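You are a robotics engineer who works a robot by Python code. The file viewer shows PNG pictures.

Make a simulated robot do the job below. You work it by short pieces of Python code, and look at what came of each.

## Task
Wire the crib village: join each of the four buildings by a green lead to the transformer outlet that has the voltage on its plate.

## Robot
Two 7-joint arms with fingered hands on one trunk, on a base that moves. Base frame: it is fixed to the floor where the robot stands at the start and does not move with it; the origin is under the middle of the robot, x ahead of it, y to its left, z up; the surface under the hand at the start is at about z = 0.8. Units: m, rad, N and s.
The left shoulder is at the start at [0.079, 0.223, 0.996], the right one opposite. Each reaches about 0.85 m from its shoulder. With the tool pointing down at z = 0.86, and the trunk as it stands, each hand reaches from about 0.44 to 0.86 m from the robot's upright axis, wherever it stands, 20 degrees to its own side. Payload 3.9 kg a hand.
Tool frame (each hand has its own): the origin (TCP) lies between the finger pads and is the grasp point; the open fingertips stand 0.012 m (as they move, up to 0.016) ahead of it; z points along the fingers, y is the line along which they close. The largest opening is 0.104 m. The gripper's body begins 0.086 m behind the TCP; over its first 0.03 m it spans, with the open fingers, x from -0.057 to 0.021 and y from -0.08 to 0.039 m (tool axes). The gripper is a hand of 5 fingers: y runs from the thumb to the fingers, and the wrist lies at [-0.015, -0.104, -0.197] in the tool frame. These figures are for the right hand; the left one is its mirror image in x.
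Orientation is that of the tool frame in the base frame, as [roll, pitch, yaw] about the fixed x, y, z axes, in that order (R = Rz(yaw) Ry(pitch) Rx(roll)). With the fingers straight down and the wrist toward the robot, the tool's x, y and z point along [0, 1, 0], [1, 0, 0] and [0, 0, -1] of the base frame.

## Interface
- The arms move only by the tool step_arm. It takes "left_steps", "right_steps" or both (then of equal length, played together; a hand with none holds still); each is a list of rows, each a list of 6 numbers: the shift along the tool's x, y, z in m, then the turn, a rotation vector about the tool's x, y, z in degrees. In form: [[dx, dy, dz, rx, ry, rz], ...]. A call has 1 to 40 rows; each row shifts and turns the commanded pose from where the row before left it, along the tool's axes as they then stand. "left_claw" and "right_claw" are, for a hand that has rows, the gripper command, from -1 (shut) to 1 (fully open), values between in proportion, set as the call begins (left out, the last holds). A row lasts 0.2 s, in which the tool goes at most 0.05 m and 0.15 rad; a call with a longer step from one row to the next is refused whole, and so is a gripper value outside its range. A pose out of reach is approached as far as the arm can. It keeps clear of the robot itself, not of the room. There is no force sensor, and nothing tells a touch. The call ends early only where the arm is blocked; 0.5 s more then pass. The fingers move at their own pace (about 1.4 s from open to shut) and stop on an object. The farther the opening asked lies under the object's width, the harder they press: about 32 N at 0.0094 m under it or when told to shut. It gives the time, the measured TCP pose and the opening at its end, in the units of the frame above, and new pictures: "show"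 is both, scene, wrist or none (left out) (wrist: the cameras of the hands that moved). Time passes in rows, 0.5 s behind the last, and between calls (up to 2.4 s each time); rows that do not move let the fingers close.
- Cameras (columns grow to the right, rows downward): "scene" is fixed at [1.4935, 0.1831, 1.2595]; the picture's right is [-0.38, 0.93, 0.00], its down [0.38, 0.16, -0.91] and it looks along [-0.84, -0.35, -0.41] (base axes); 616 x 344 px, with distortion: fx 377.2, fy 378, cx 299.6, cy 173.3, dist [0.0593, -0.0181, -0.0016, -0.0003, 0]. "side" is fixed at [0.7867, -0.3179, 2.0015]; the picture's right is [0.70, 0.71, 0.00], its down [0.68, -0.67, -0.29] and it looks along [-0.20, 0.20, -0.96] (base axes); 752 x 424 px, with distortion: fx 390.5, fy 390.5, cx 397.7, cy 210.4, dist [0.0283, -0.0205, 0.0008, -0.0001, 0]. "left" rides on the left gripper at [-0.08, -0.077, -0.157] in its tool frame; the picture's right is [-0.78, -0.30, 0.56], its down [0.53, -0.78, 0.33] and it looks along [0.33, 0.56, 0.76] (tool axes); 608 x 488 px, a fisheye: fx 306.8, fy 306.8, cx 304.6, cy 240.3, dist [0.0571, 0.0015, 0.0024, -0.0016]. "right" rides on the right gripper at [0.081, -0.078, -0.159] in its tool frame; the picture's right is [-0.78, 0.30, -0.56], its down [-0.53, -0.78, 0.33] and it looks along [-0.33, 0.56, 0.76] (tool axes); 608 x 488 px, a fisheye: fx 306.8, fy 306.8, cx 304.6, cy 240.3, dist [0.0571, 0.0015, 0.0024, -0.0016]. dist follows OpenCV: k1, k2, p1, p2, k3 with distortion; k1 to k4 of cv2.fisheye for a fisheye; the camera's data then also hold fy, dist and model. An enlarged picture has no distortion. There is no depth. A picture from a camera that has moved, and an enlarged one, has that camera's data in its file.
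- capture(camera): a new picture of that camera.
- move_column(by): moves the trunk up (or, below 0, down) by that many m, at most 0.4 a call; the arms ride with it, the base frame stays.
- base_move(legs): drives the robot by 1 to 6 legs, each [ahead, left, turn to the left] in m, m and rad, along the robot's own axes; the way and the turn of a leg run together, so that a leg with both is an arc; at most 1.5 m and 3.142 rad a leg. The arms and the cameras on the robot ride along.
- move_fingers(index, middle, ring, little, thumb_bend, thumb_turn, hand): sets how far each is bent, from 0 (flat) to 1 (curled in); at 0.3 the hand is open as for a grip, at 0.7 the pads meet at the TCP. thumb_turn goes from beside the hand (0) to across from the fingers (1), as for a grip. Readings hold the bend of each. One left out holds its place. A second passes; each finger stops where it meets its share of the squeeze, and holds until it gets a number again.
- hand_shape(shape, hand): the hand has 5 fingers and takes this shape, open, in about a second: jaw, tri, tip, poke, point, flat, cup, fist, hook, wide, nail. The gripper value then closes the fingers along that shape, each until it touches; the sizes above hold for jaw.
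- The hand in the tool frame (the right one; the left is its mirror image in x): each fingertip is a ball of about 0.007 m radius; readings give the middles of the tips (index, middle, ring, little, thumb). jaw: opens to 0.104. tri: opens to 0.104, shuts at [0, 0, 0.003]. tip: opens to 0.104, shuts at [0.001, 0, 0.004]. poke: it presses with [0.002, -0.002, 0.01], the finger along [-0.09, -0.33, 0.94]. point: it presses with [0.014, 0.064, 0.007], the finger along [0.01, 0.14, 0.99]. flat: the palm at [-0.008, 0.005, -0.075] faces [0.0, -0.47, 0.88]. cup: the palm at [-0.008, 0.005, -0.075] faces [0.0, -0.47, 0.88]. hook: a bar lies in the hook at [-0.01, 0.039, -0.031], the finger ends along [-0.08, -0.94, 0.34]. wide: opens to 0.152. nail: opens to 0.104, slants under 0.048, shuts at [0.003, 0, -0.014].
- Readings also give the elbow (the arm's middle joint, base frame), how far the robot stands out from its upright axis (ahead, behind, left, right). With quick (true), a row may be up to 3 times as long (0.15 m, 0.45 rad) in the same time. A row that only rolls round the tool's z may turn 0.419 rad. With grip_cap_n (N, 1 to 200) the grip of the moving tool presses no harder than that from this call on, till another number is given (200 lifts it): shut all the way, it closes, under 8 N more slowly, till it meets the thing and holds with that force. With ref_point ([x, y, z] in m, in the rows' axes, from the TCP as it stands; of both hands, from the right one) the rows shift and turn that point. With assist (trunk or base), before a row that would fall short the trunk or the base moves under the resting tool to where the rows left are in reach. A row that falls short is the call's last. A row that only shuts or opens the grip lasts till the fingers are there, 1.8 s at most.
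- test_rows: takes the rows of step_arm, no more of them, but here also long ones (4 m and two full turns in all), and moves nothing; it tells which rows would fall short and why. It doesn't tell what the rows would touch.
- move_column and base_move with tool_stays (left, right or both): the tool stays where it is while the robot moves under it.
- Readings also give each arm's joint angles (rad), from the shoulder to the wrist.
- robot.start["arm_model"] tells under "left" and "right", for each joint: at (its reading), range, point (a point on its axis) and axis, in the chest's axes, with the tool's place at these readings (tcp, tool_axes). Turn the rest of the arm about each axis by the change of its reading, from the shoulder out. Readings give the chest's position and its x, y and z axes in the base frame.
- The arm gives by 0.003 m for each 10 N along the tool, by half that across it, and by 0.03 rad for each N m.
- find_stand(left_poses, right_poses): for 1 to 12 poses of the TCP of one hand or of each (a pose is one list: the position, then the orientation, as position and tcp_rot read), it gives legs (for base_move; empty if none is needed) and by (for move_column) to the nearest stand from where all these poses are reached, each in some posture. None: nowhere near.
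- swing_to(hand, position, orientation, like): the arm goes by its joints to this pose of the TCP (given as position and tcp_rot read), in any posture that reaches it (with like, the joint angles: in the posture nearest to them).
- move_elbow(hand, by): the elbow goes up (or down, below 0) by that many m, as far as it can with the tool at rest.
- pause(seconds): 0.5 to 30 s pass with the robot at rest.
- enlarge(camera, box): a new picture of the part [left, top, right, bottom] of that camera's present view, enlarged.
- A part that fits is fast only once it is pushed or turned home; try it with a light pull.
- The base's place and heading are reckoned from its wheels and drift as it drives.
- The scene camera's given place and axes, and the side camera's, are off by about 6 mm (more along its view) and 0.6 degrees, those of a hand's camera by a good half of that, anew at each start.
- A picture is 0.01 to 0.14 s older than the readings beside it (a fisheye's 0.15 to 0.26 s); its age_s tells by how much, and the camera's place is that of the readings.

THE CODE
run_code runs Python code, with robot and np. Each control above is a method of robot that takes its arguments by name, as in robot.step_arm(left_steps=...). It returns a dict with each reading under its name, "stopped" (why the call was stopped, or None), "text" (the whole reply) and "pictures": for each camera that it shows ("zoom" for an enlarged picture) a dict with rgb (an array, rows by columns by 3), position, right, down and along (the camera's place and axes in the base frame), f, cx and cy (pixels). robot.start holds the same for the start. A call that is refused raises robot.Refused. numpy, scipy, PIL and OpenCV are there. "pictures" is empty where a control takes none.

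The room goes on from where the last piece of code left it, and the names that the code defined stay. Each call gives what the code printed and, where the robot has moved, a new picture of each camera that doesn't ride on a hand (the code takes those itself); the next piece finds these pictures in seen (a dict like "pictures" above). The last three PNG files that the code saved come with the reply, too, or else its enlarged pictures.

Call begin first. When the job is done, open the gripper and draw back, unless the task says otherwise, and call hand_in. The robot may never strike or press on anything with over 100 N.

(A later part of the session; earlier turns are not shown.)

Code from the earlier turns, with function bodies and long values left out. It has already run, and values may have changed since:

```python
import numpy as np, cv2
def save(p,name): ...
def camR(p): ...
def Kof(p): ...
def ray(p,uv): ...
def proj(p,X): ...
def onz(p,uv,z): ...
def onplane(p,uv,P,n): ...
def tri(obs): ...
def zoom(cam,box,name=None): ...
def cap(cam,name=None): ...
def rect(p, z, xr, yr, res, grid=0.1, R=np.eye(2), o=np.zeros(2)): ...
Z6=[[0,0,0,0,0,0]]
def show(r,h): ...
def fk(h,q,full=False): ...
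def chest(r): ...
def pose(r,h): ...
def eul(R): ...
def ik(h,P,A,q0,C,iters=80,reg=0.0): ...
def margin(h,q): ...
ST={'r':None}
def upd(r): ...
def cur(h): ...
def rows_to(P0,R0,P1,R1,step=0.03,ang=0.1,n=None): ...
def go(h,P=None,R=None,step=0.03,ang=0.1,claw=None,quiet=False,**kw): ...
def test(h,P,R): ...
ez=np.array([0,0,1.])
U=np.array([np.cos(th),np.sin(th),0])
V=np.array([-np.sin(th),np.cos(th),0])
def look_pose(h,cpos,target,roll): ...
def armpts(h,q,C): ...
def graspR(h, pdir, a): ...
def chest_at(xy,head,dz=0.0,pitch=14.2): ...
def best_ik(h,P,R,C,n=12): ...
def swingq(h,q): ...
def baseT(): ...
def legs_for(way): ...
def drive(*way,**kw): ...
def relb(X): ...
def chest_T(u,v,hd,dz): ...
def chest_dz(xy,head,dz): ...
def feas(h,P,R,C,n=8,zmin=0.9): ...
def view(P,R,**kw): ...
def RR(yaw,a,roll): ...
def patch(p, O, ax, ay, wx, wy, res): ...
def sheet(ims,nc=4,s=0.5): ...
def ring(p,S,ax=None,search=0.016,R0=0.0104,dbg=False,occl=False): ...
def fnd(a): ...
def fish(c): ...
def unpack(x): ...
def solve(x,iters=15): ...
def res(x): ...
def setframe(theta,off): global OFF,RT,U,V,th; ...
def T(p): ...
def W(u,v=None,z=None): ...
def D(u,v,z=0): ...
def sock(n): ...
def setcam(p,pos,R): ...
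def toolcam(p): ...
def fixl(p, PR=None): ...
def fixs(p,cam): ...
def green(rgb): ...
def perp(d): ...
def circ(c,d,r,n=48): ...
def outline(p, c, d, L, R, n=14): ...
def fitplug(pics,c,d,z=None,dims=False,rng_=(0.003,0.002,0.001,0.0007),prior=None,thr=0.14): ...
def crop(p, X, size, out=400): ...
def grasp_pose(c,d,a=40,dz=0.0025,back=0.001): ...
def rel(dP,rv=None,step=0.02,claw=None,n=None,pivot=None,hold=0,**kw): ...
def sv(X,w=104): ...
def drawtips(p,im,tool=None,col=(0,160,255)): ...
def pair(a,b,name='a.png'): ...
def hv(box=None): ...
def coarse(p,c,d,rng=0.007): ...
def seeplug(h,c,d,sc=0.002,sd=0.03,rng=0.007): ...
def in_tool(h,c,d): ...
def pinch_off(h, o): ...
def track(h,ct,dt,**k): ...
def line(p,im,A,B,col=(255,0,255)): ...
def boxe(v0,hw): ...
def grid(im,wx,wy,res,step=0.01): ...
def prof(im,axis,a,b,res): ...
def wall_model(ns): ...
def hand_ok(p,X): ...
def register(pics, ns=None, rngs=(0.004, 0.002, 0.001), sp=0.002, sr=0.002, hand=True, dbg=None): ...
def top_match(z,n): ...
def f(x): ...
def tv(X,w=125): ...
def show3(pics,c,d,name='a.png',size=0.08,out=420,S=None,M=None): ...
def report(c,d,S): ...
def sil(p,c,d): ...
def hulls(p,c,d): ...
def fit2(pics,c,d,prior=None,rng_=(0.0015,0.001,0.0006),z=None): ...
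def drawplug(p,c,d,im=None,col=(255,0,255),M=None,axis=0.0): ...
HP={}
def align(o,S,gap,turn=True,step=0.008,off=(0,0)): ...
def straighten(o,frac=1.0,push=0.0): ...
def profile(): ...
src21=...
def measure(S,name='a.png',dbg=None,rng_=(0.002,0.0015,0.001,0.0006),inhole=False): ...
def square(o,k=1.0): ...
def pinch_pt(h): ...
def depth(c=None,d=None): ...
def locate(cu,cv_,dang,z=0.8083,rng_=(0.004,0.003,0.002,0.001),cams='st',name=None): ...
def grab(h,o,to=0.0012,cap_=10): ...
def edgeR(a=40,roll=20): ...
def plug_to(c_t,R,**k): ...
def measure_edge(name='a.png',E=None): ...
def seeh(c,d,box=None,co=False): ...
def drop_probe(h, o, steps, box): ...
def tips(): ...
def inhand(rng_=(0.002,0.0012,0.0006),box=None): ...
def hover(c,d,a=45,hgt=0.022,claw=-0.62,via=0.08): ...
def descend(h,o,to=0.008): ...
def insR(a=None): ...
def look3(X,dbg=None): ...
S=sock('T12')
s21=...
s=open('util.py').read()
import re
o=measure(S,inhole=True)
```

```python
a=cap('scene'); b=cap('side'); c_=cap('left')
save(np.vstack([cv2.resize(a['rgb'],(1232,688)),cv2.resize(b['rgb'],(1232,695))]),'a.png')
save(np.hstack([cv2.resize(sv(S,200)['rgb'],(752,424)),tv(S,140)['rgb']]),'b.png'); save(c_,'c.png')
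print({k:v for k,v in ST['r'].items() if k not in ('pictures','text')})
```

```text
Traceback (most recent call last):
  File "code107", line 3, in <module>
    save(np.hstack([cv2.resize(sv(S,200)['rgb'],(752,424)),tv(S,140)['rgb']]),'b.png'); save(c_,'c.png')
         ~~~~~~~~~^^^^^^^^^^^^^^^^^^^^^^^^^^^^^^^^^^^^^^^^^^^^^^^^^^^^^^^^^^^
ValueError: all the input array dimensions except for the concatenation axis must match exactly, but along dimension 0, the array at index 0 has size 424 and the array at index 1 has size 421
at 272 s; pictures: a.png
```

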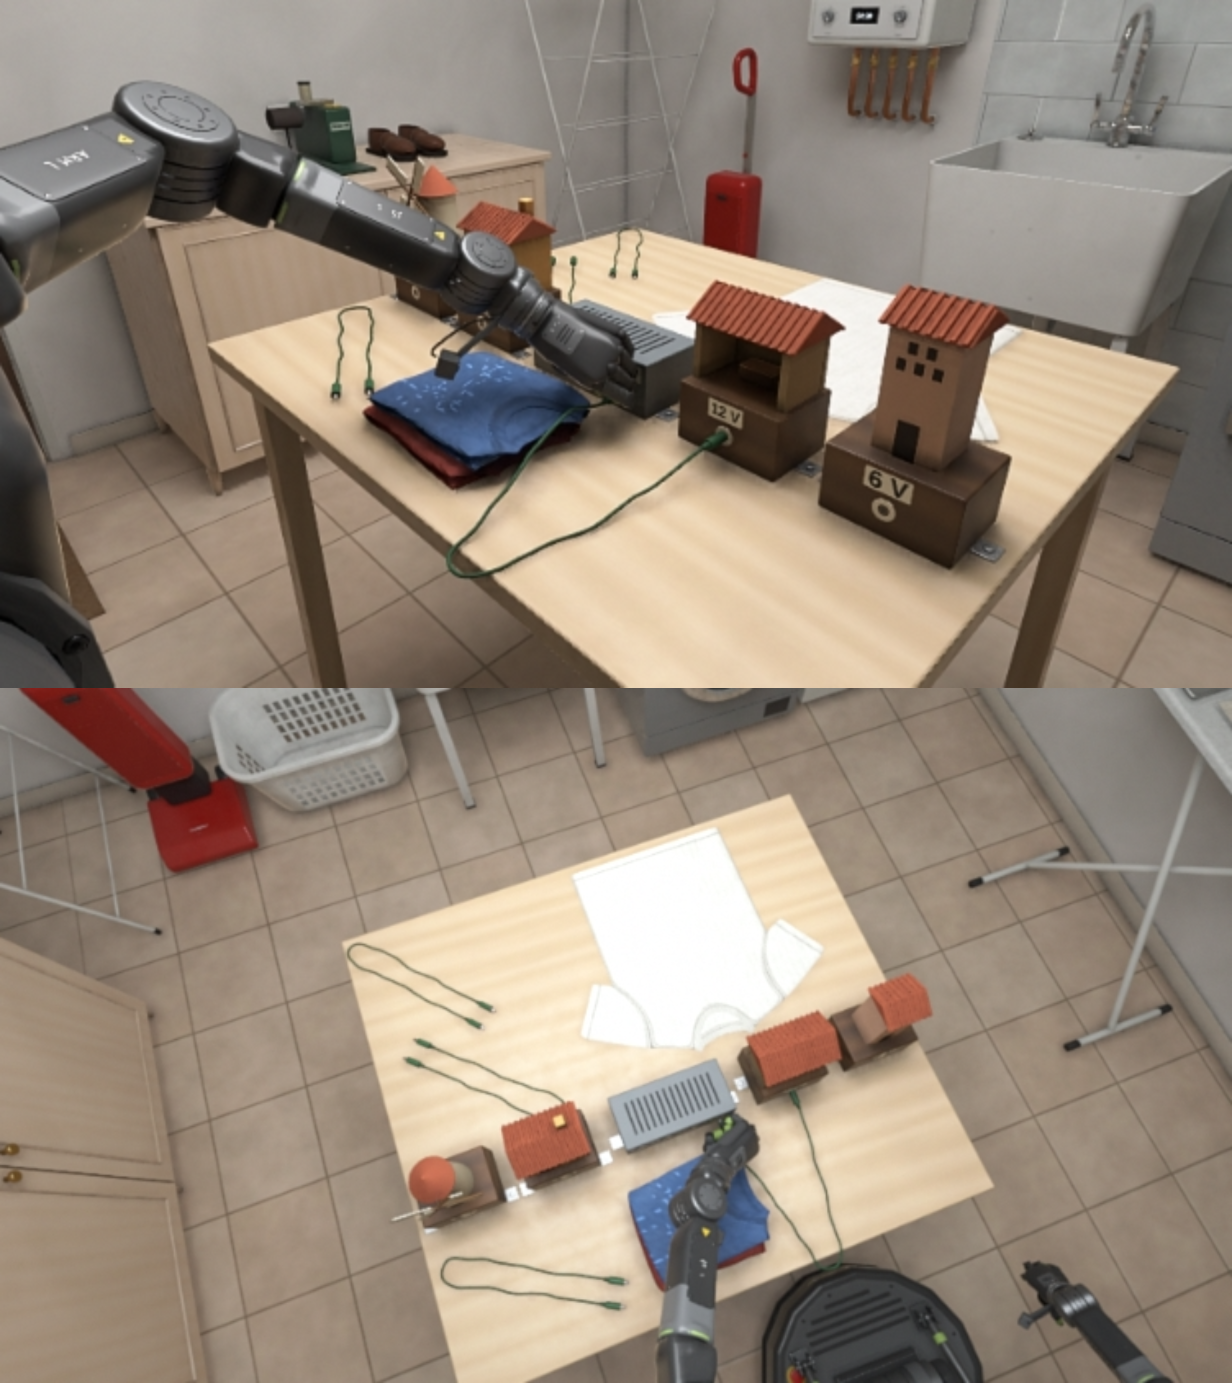

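```python
def hs(ims,H=None):
    ims=[i['rgb'] if isinstance(i,dict) else i for i in ims]; H=H or ims[0].shape[0]
    return np.hstack([cv2.resize(i,(int(round(i.shape[1]*H/i.shape[0])),H),interpolation=cv2.INTER_CUBIC) for i in ims])
save(hs([sv(S+ez*0.02,104),tv(S,125)],424),'b.png'); save(c_,'c.png')
print({k:v for k,v in ST['r'].items() if k not in ('pictures','text')})
```

```text
{'stopped': None, 't': 271.5, 'left_position': [0.7285, -0.1105, 0.8264], 'left_tcp_rot': [-3.137, -0.737, 2.7], 'left_grip_width': 0.0043, 'left_shape': 'nail', 'left_bend': [0.75, 1.0, 1.0, 1.0, 0.5, 1.0], 'left_fingertips': [[-0.0035, 0.0091, -0.0133], [0.0078, -0.0016, -0.0589], [0.025, -0.0038, -0.0651], [0.0372, -0.0053, -0.0712], [-0.0064, -0.0128, -0.0147]], 'left_joint angles': [1.878, 0.775, -2.265, 1.381, -0.199, 0.34, 0.845], 'left_elbow': [0.9738, -0.4515, 1.1281], 'right_position': [1.5246, 0.2501, 0.3374], 'right_tcp_rot': [-2.523, 0.28, -1.883], 'right_grip_width': 0.1039, 'right_shape': 'jaw', 'right_bend': [0.3, 0.3, 0.3, 0.3, 0.3, 0.97], 'right_fingertips': [[0.0061, 0.0578, 0.0024], [-0.0109, 0.0584, 0.0037], [-0.0277, 0.0596, 0.0003], [-0.0434, 0.0576, -0.0188], [0.0005, -0.059, 0.0019]], 'right_joint angles': [-0.339, 0.312, 0.002, 1.082, 0.0, -0.593, 0.035], 'right_elbow': [1.6119, 0.1047, 0.8023], "left joints allow a turn about the tool's z of": [4.014, -5.236], 'trunk travel left (down, up)': [-0.212, 0.179], 'robot x, y, heading': [1.4118, -0.1655, 2.733], 'stands out': [0.663, 0.411, 0.519, 0.471], 'chest position': [1.4117, -0.1618, 1.0962], 'chest axes': [[-0.9095, 0.3996, -0.1143], [-0.4022, -0.9155, -0.0003], [-0.1048, 0.0457, 0.9934]]}
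at 272 s; pictures: b.png, c.png
```

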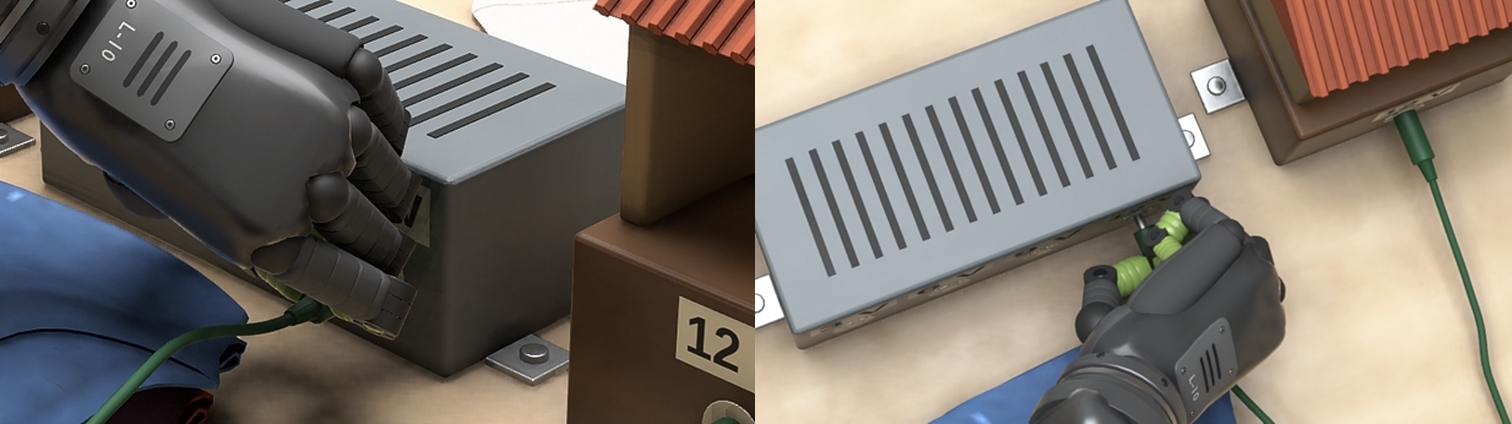

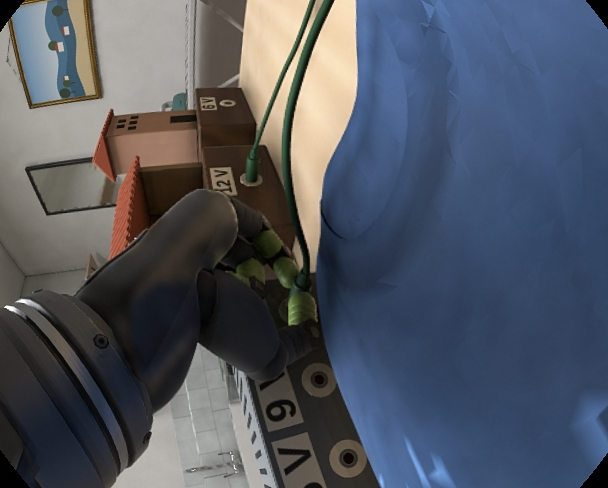

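```python
import time
rel(-V*0.0012-U*0.003,step=0.001,hold=1)
o=measure(S,inhole=True); print(ST['r']['left_fingertips'])
save(hs([sv(S+ez*0.02,104),tv(S,125)],424),'b.png')
```

```text
reg shift [ 0.8 -0.3  0. ] rot [-0.04 -0.03  0.07] n [281, 0] inl 276 med 0.29
 n [21, 4, 14] med 0.52 cam [0.2 0.3 0.1] in tool [-2.  -3.  -6.7] [ 0.727 -0.108  0.678] w 0.003 tcp [727.7 214.5 827.5]
tip rel socket (u,v,z) mm [-3.46  0.02 -0.04]  yaw 2.9 pitch -0.9
[[-0.0035, 0.0091, -0.0133], [0.0078, -0.0016, -0.0589], [0.025, -0.0038, -0.0651], [0.0372, -0.0053, -0.0712], [-0.0066, -0.0119, -0.0135]]
at 273 s; pictures: scene, side, a.png, b.png
```

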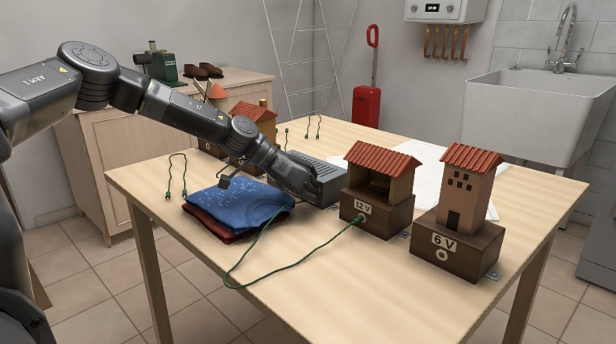

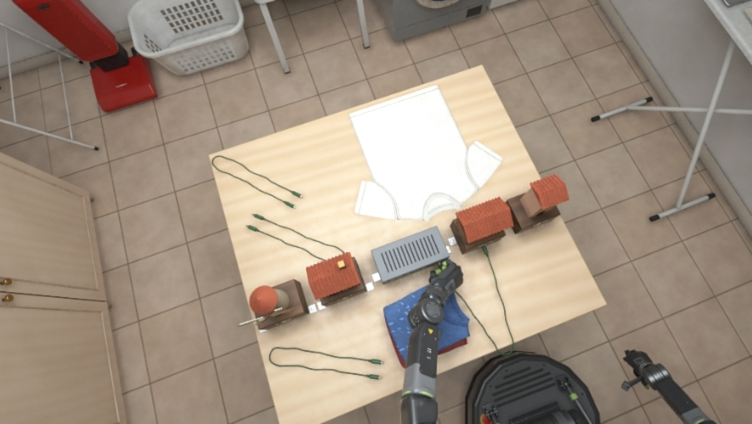

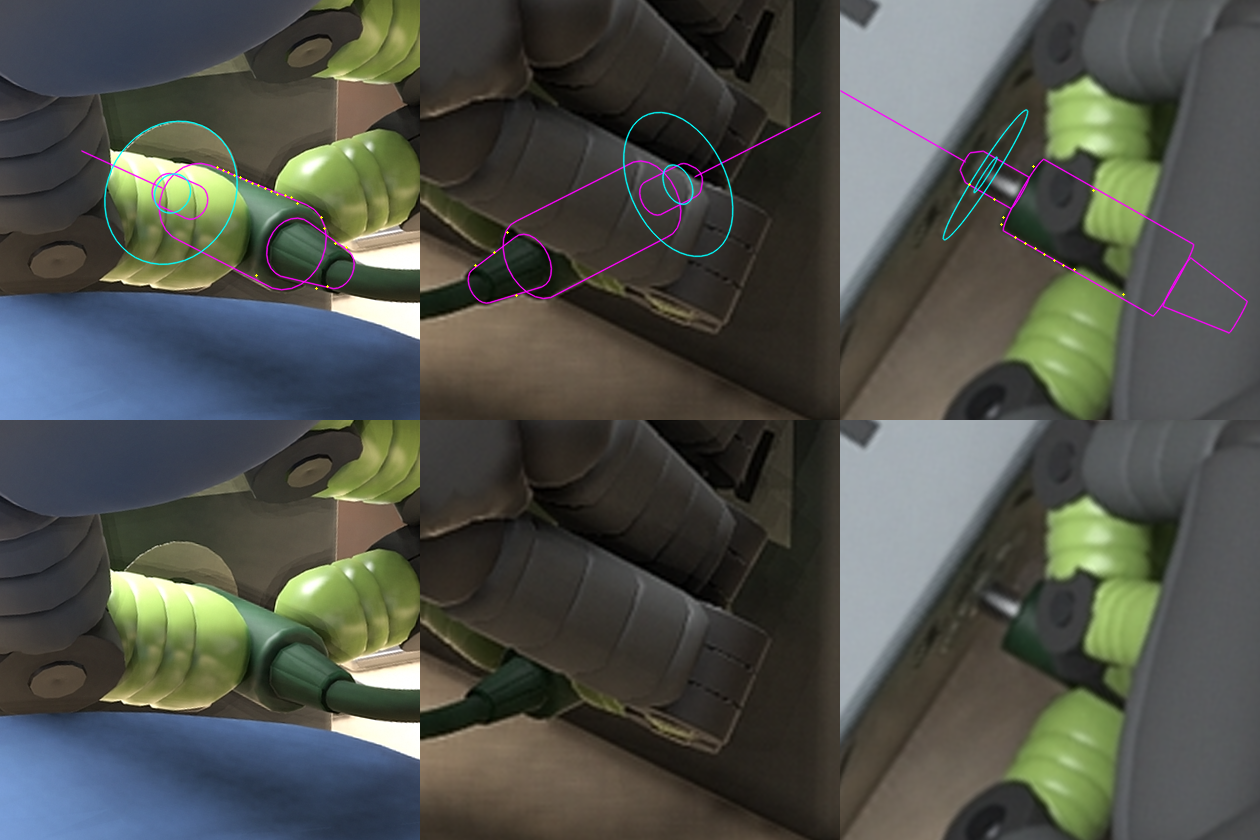

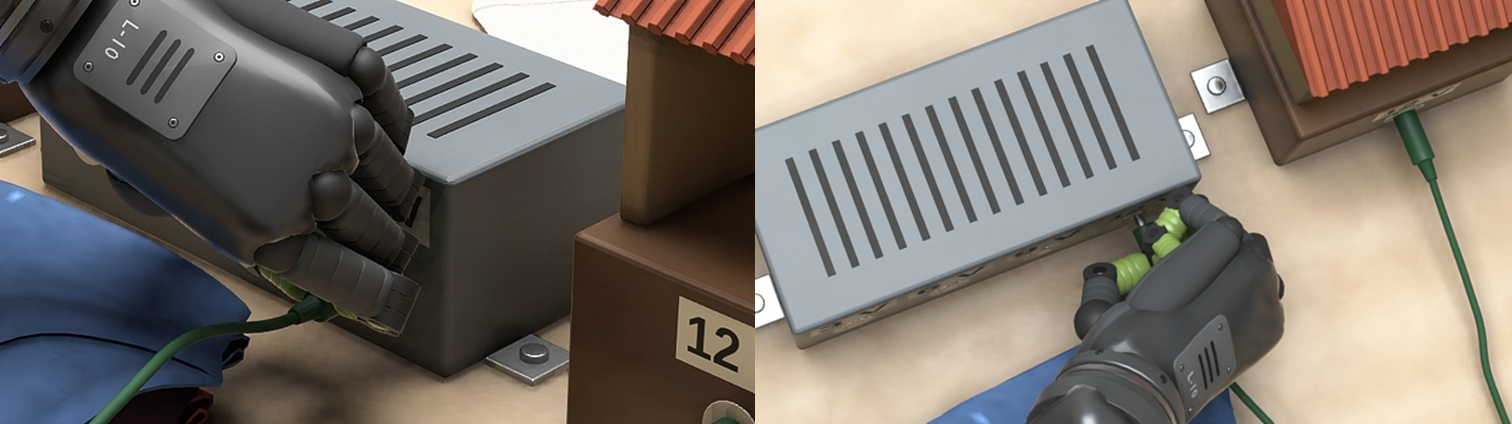

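```python
rel(-V*0.0018-U*0.003,step=0.001,hold=1)
o=measure(S,inhole=True); print(ST['r']['left_fingertips'])
save(hs([sv(S+ez*0.02,104),tv(S,125)],424),'b.png')
```

```text
reg shift [ 0.8 -0.7  0.2] rot [-0.08 -0.03  0.09] n [278, 0] inl 275 med 0.27
 n [21, 6, 10] med 0.22 cam [-0.3 -0.1  0.3] in tool [-2.4 -2.6 -7.1] [ 0.745 -0.07   0.663] w 0.003 tcp [726.  213.4 827.2]
tip rel socket (u,v,z) mm [-4.61  0.15  0.14]  yaw 0.6 pitch 0.4
[[-0.0035, 0.0091, -0.0133], [0.0078, -0.0016, -0.0589], [0.025, -0.0038, -0.0651], [0.0372, -0.0053, -0.0712], [-0.0055, -0.0118, -0.0133]]
at 274 s; pictures: scene, side, a.png, b.png
```

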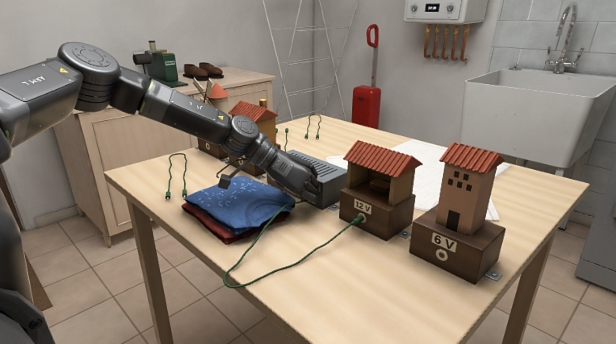

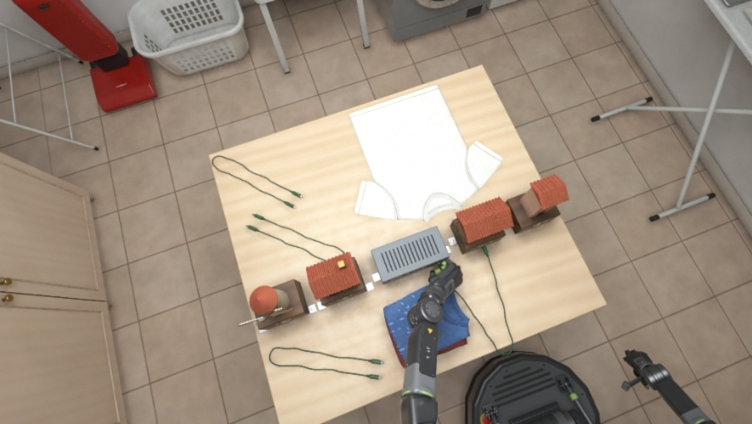

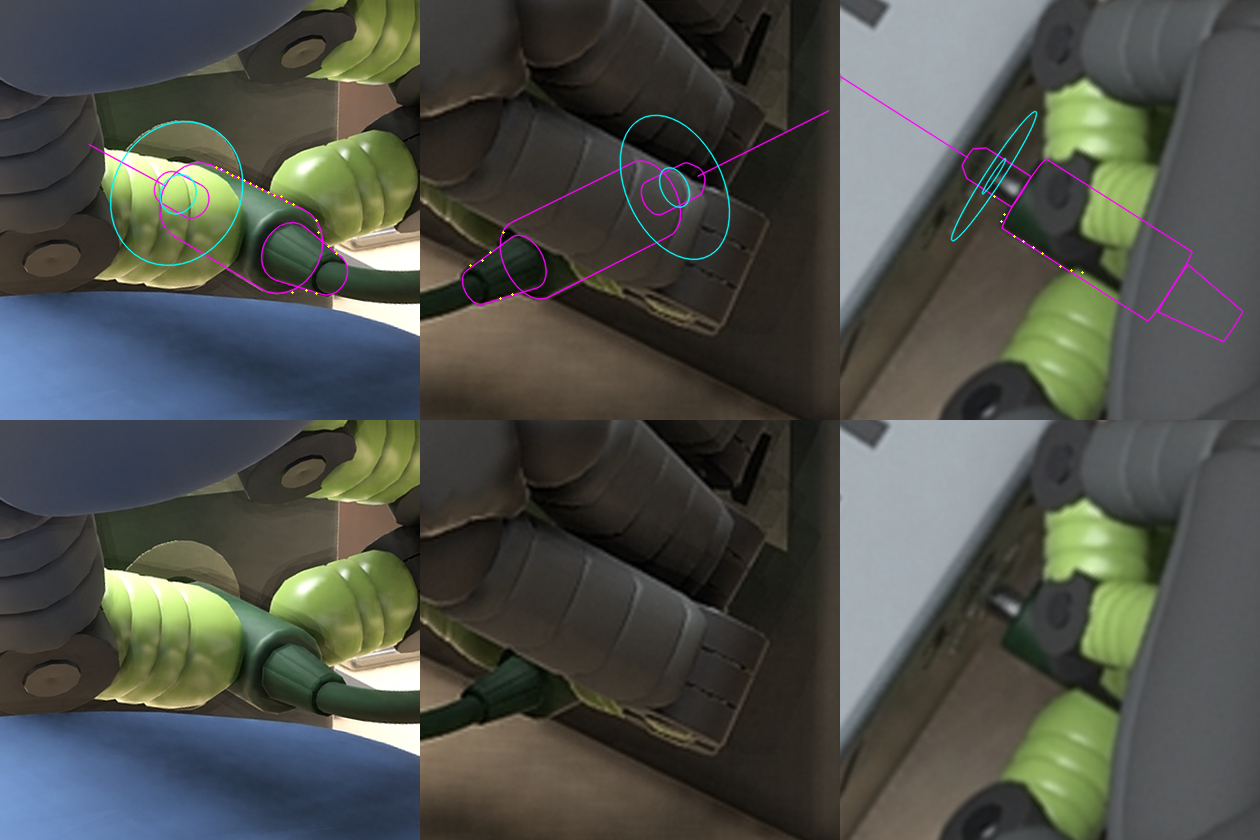

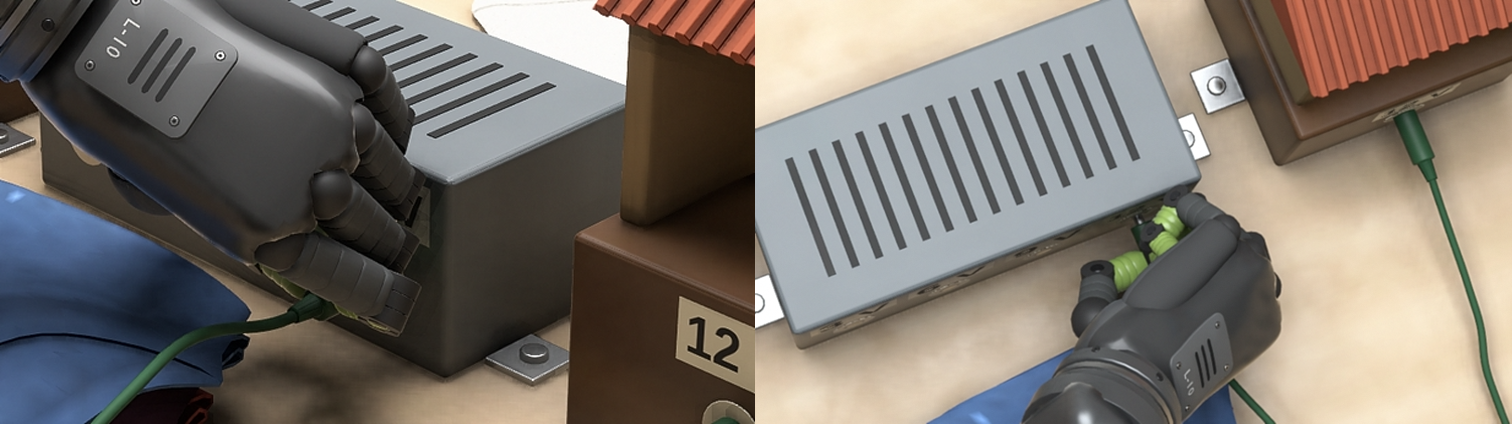

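```python
rel(-V*0.0008-U*0.003,step=0.001,hold=1)
o=measure(S,inhole=True); print(ST['r']['left_fingertips'])
save(hs([sv(S+ez*0.02,104),tv(S,125)],424),'b.png')
```

```text
reg shift [ 1.6  0.5 -0.2] rot [-0.06 -0.03  0.01] n [290, 0] inl 285 med 0.27
 n [21, 5, 12] med 0.77 cam [-0.5 -0.2  0.7] in tool [-1.6 -2.4 -6.3] [ 0.741 -0.048  0.67 ] w 0.003 tcp [724.6 212.7 827.4]
tip rel socket (u,v,z) mm [-7.16  0.31  0.16]  yaw -0.7 pitch -0.1
[[-0.0035, 0.0091, -0.0133], [0.0078, -0.0016, -0.0589], [0.025, -0.0038, -0.0651], [0.0372, -0.0053, -0.0712], [-0.0055, -0.0118, -0.0133]]
at 275 s; pictures: scene, side, a.png, b.png
```

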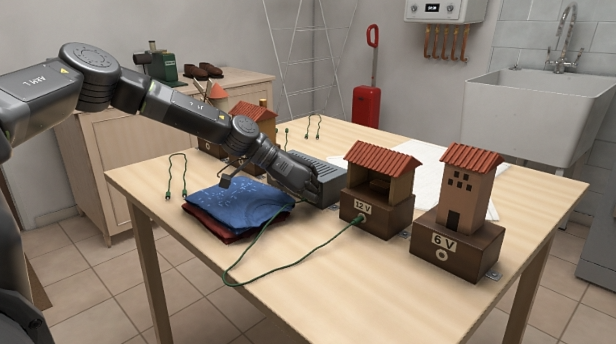

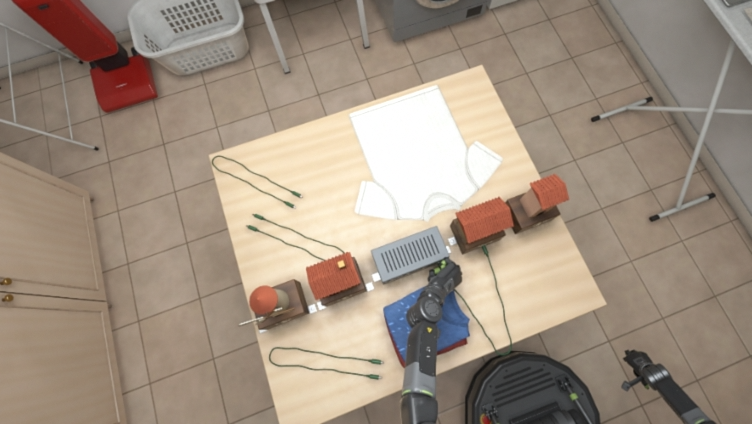

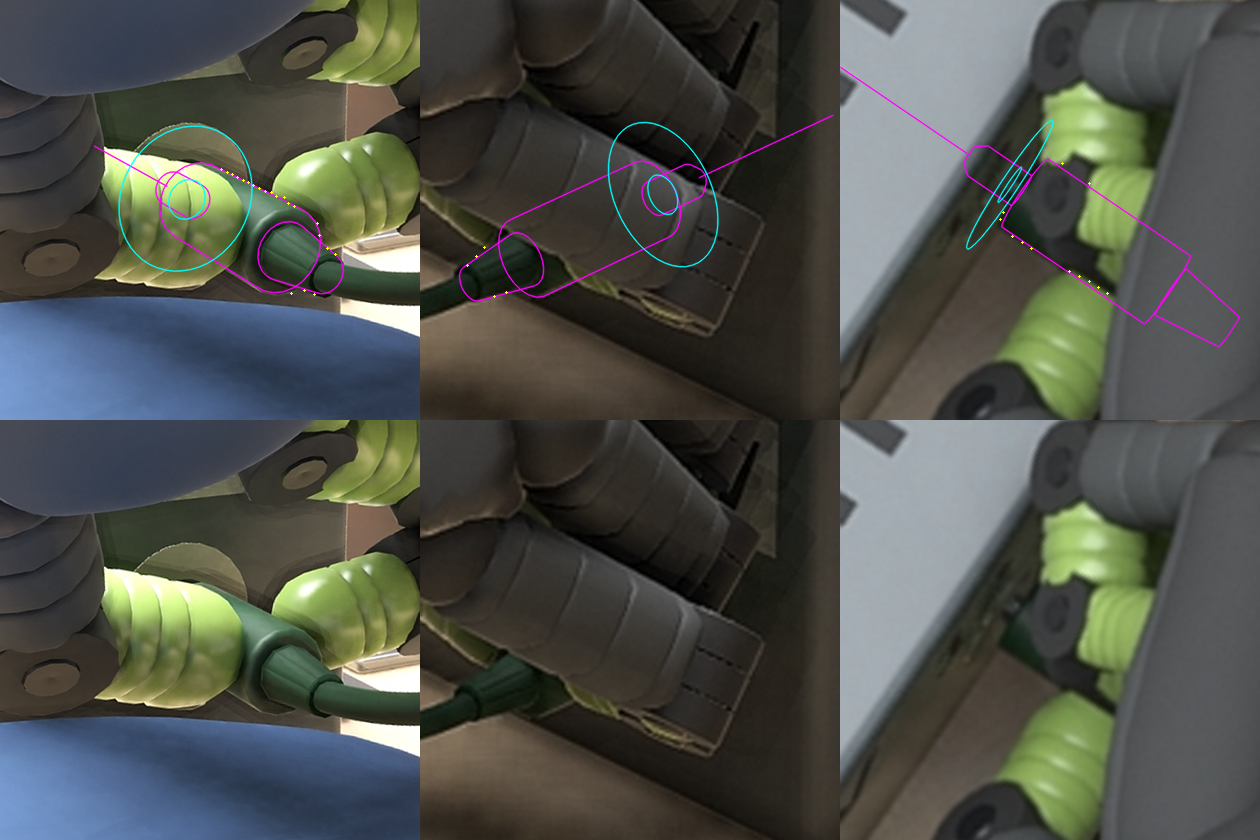

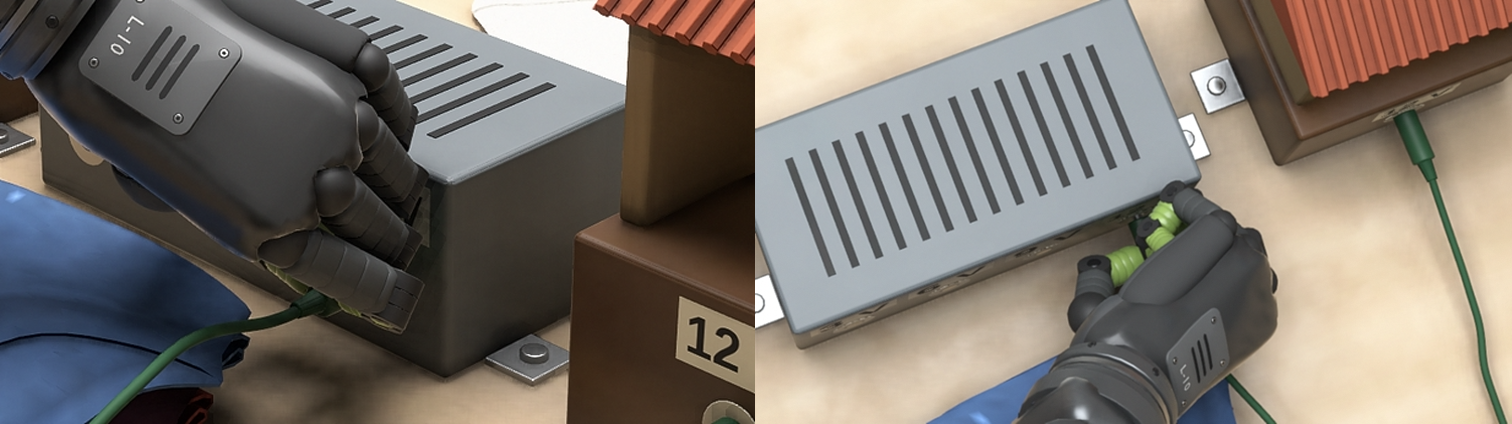

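```python
o=measure(S,inhole=True,name=None)
rel(-U*0.002,step=0.001,hold=1)
o=measure(S,inhole=True); print(ST['r']['left_fingertips'])
save(hs([sv(S+ez*0.02,104),tv(S,125)],424),'b.png')
```

```text
reg shift [ 1.3 -0.2 -0.2] rot [-0.13 -0.04  0.01] n [296, 0] inl 293 med 0.28
 n [19, 5, 13] med 0.88 cam [-0.1  0.1  0.2] in tool [-1.1 -2.5 -6.1] [ 0.735 -0.054  0.676] w 0.003 tcp [725.1 212.9 827.2]
tip rel socket (u,v,z) mm [-7.2   0.17  0.02]  yaw -0.3 pitch -0.6
reg shift [ 0.5 -0.3  0.1] rot [-0.05 -0.03  0.06] n [291, 0] inl 285 med 0.25
 n [17, 4, 12] med 0.55 cam [0.4 0.7 0.1] in tool [-1.5 -2.8 -6.8] [ 0.74  -0.048  0.671] w 0.003 tcp [722.  213.2 827. ]
tip rel socket (u,v,z) mm [-9.46  0.35  0.13]  yaw -0.6 pitch -0.2
[[-0.0035, 0.0091, -0.0133], [0.0078, -0.0016, -0.0589], [0.025, -0.0038, -0.0651], [0.0372, -0.0053, -0.0712], [-0.0055, -0.0118, -0.0133]]
at 276 s; pictures: scene, side, a.png, b.png
```

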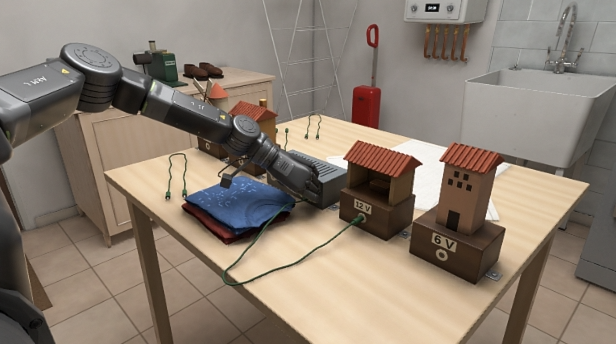

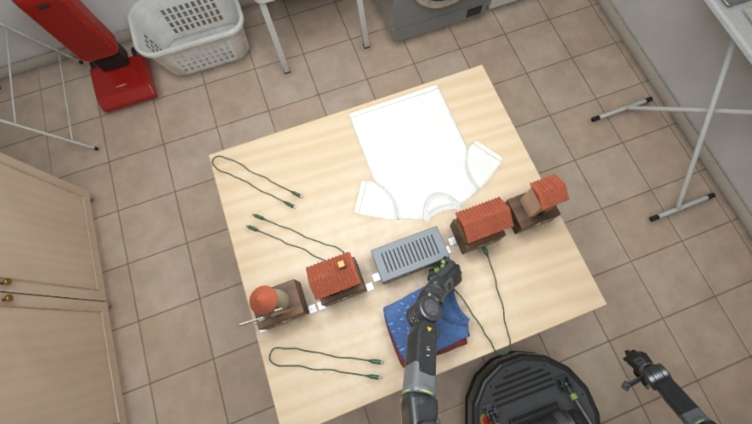

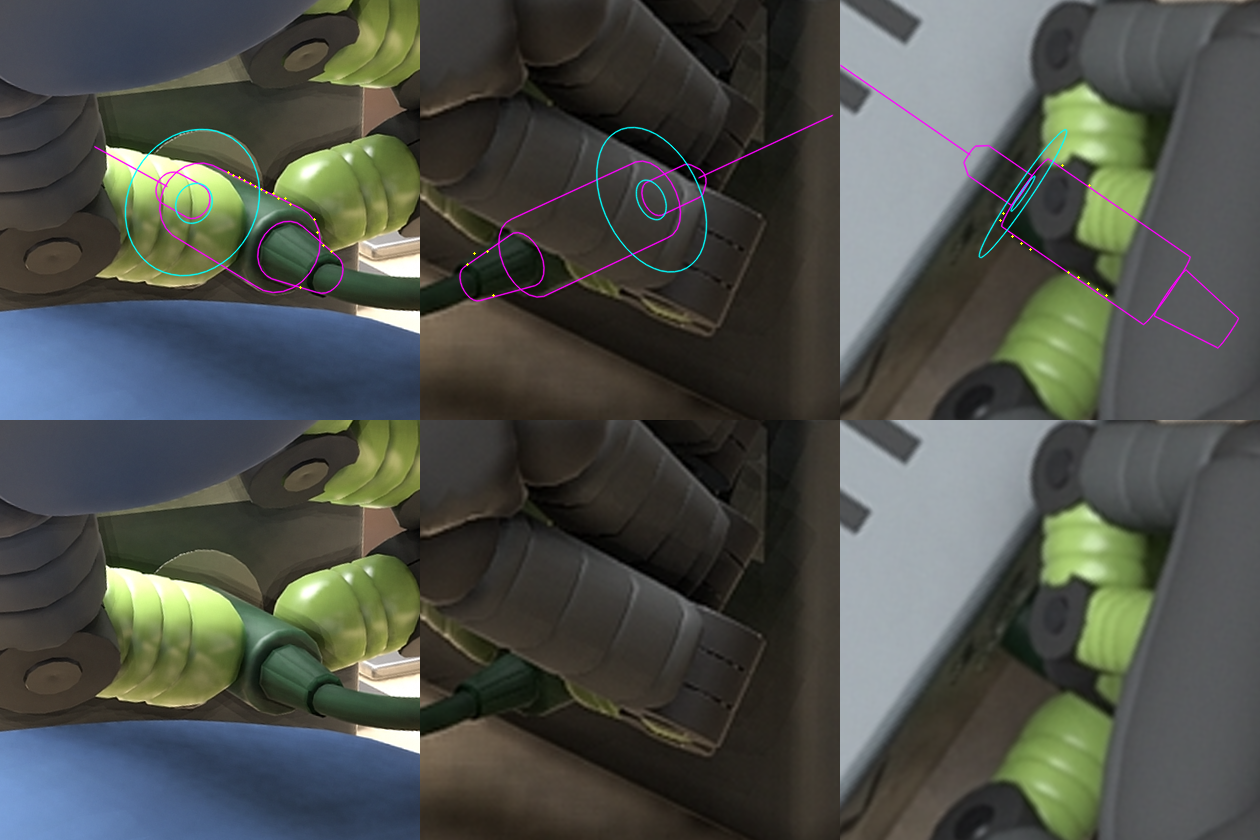

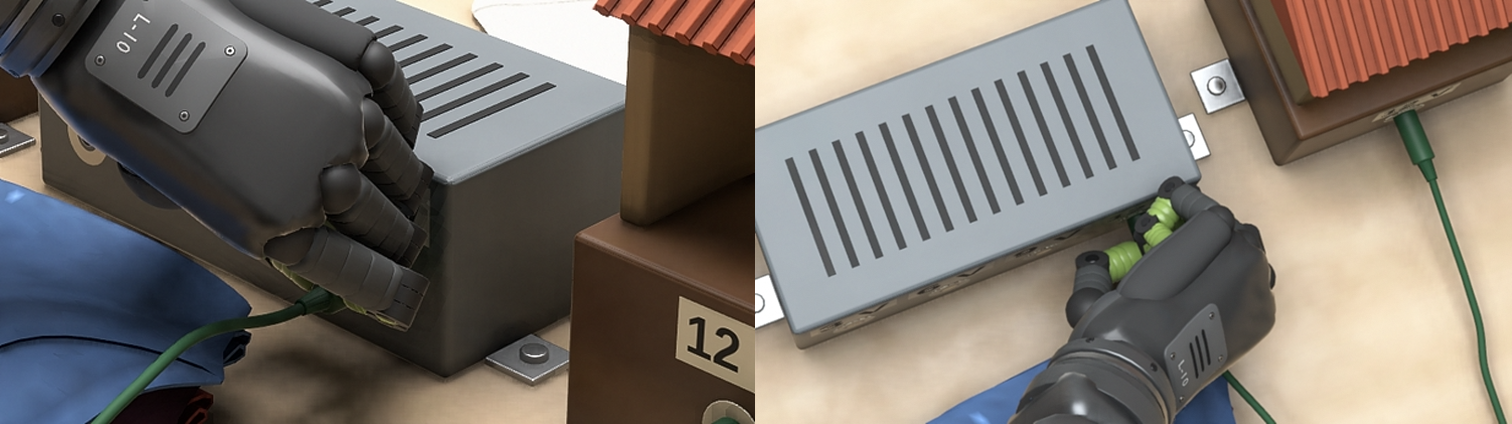

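```python
rel(-U*0.001,step=0.001,hold=1); o=measure(S,inhole=True,name=None)
rel(U*0.006+V*0.0015,step=0.001,hold=1); o=measure(S,inhole=True,name=None)
rel(U*0.003+V*0.001,step=0.001,hold=1); o=measure(S,inhole=True); print(ST['r']['left_fingertips'])
```

```text
reg shift [ 0.4 -0.2  0.2] rot [-0.09 -0.03  0.06] n [298, 0] inl 293 med 0.26
 n [18, 4, 13] med 0.78 cam [0.3 0.5 0.2] in tool [-1.7 -2.7 -6.9] [ 0.741 -0.049  0.669] w 0.0029 tcp [721.9 213.  827. ]
tip rel socket (u,v,z) mm [-9.45  0.28  0.11]  yaw -0.6 pitch -0.1
reg shift [ 1.2 -0.6  0.3] rot [-0.01 -0.03  0.07] n [290, 0] inl 287 med 0.26
 n [16, 3, 18] med 0.43 cam [0.  0.3 0.4] in tool [-1.2 -2.4 -6.4] [ 0.741 -0.037  0.671] w 0.0017 tcp [722.5 212.5 826.9]
tip rel socket (u,v,z) mm [-9.43  0.18  0.13]  yaw -1.0 pitch 0.1
reg shift [ 0.9 -0.6  0.2] rot [ 0.06 -0.03  0.09] n [290, 0] inl 284 med 0.27
 n [16, 3, 18] med 0.61 cam [0.2 0.4 0.3] in tool [-0.6 -2.4 -6.4] [ 0.705 -0.024  0.709] w 0.0016 tcp [723.1 212.3 827.2]
tip rel socket (u,v,z) mm [-9.23  0.25 -0.37]  yaw -1.6 pitch -2.9
[[-0.0035, 0.0098, -0.012], [0.0078, -0.0016, -0.0589], [0.025, -0.0038, -0.0651], [0.0372, -0.0053, -0.0712], [-0.0019, -0.0121, -0.0157]]
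at 280 s; pictures: scene, side, a.png
```

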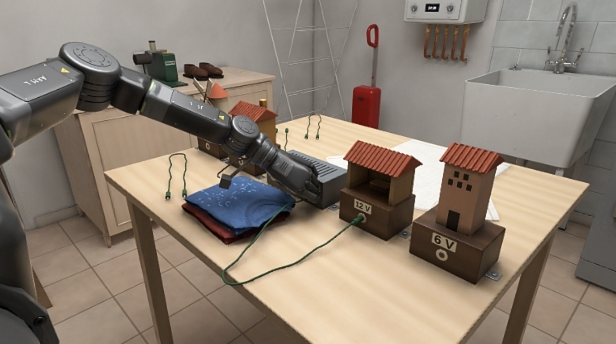

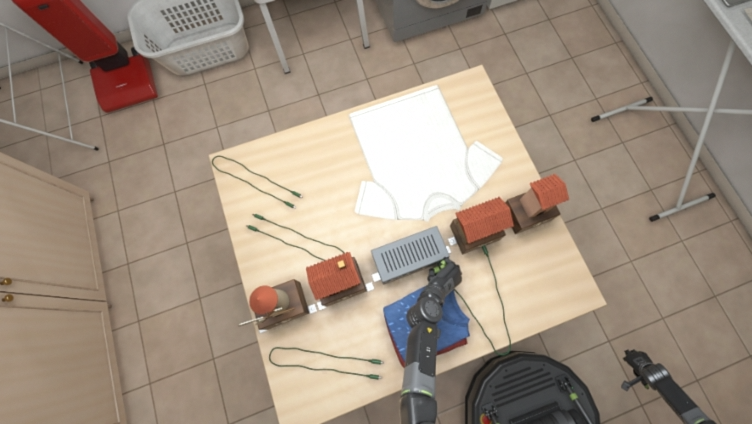

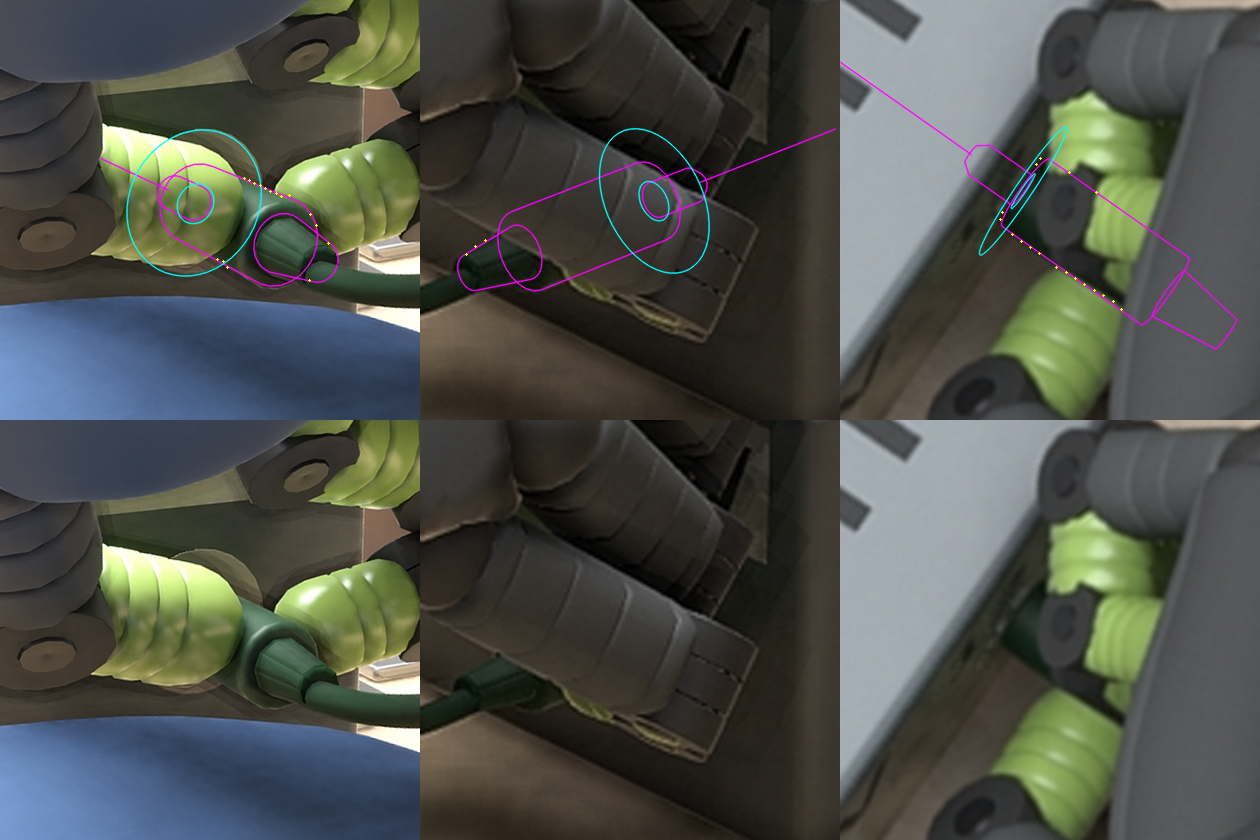

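```python
rel(-U*0.003,step=0.001,hold=1)
r=upd(robot.step_arm(left_steps=Z6,left_claw=-0.58)); print(r['left_grip_width'],r['left_fingertips'])
rel(U*0.005+ez*0.012,step=0.004)
rel(U*0.012+ez*0.03,step=0.01)
rel(U*0.04+ez*0.04,step=0.02,hold=1)
pics=look3(S+U*0.02)
o=fit2(pics[1:],S+U*0.0125,-U,rng_=(0.002,0.001,0.0006)); report(o['c'],o['d'],S)
save(hs([sv(S+ez*0.02,104),tv(S,125)],424),'b.png')
```

```text
0.0224 [[-0.0021, 0.0189, -0.0135], [0.008, -0.0029, -0.0467], [0.0248, -0.0066, -0.0581], [0.0368, -0.0072, -0.0631], [-0.0012, -0.019, -0.0148]]
reg shift [1.1 0.3 0.9] rot [-0.03 -0.07  0.1 ] n [576, 70] inl 642 med 0.26
tip rel socket (u,v,z) mm [-9.27  0.06 -0.45]  yaw -0.1 pitch -2.4
at 286 s; pictures: scene, side, b.png
```

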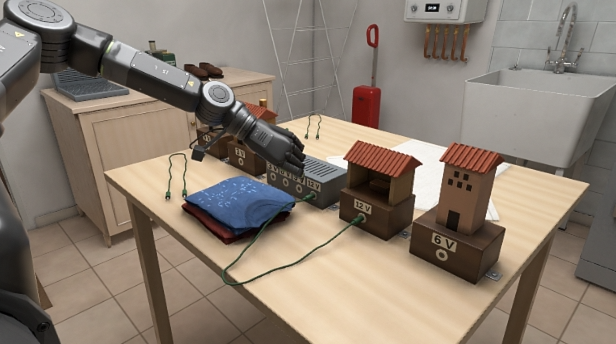

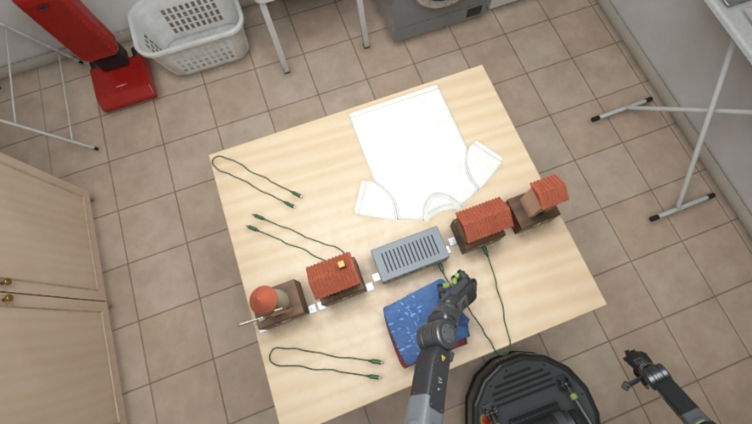

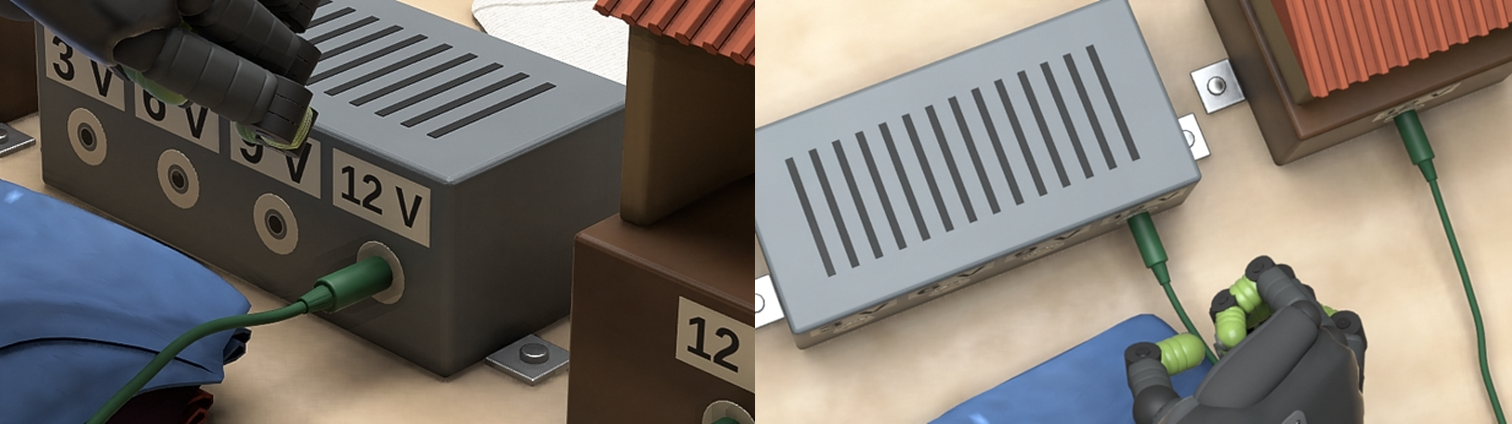

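```python
ims=[]
for p in HP['pics']:
    q=crop(p,S+U*0.02,0.16 if p is not HP['pics'][0] else 0.11,500); 
    for dv in (-0.05,0.05):
        q['rgb']=drawplug(q,S+U*0.0125+V*dv,-U)
    ims.append(q['rgb'])
save(np.hstack(ims),'a.png')
h=hv([190,150,420,400]); Pt,Rt=h['tool']; q=toolcam(h)
R45=graspR('left',-U,44); 
for dv in (-0.05,0,0.05):
    q['rgb']=drawplug(q,np.array([-0.0015,-0.0025,-0.0068])+np.array([0,dv,0]),R45.T@-U)
save(q,'b.png')
```

```text
at 286 s; pictures: a.png, b.png
```

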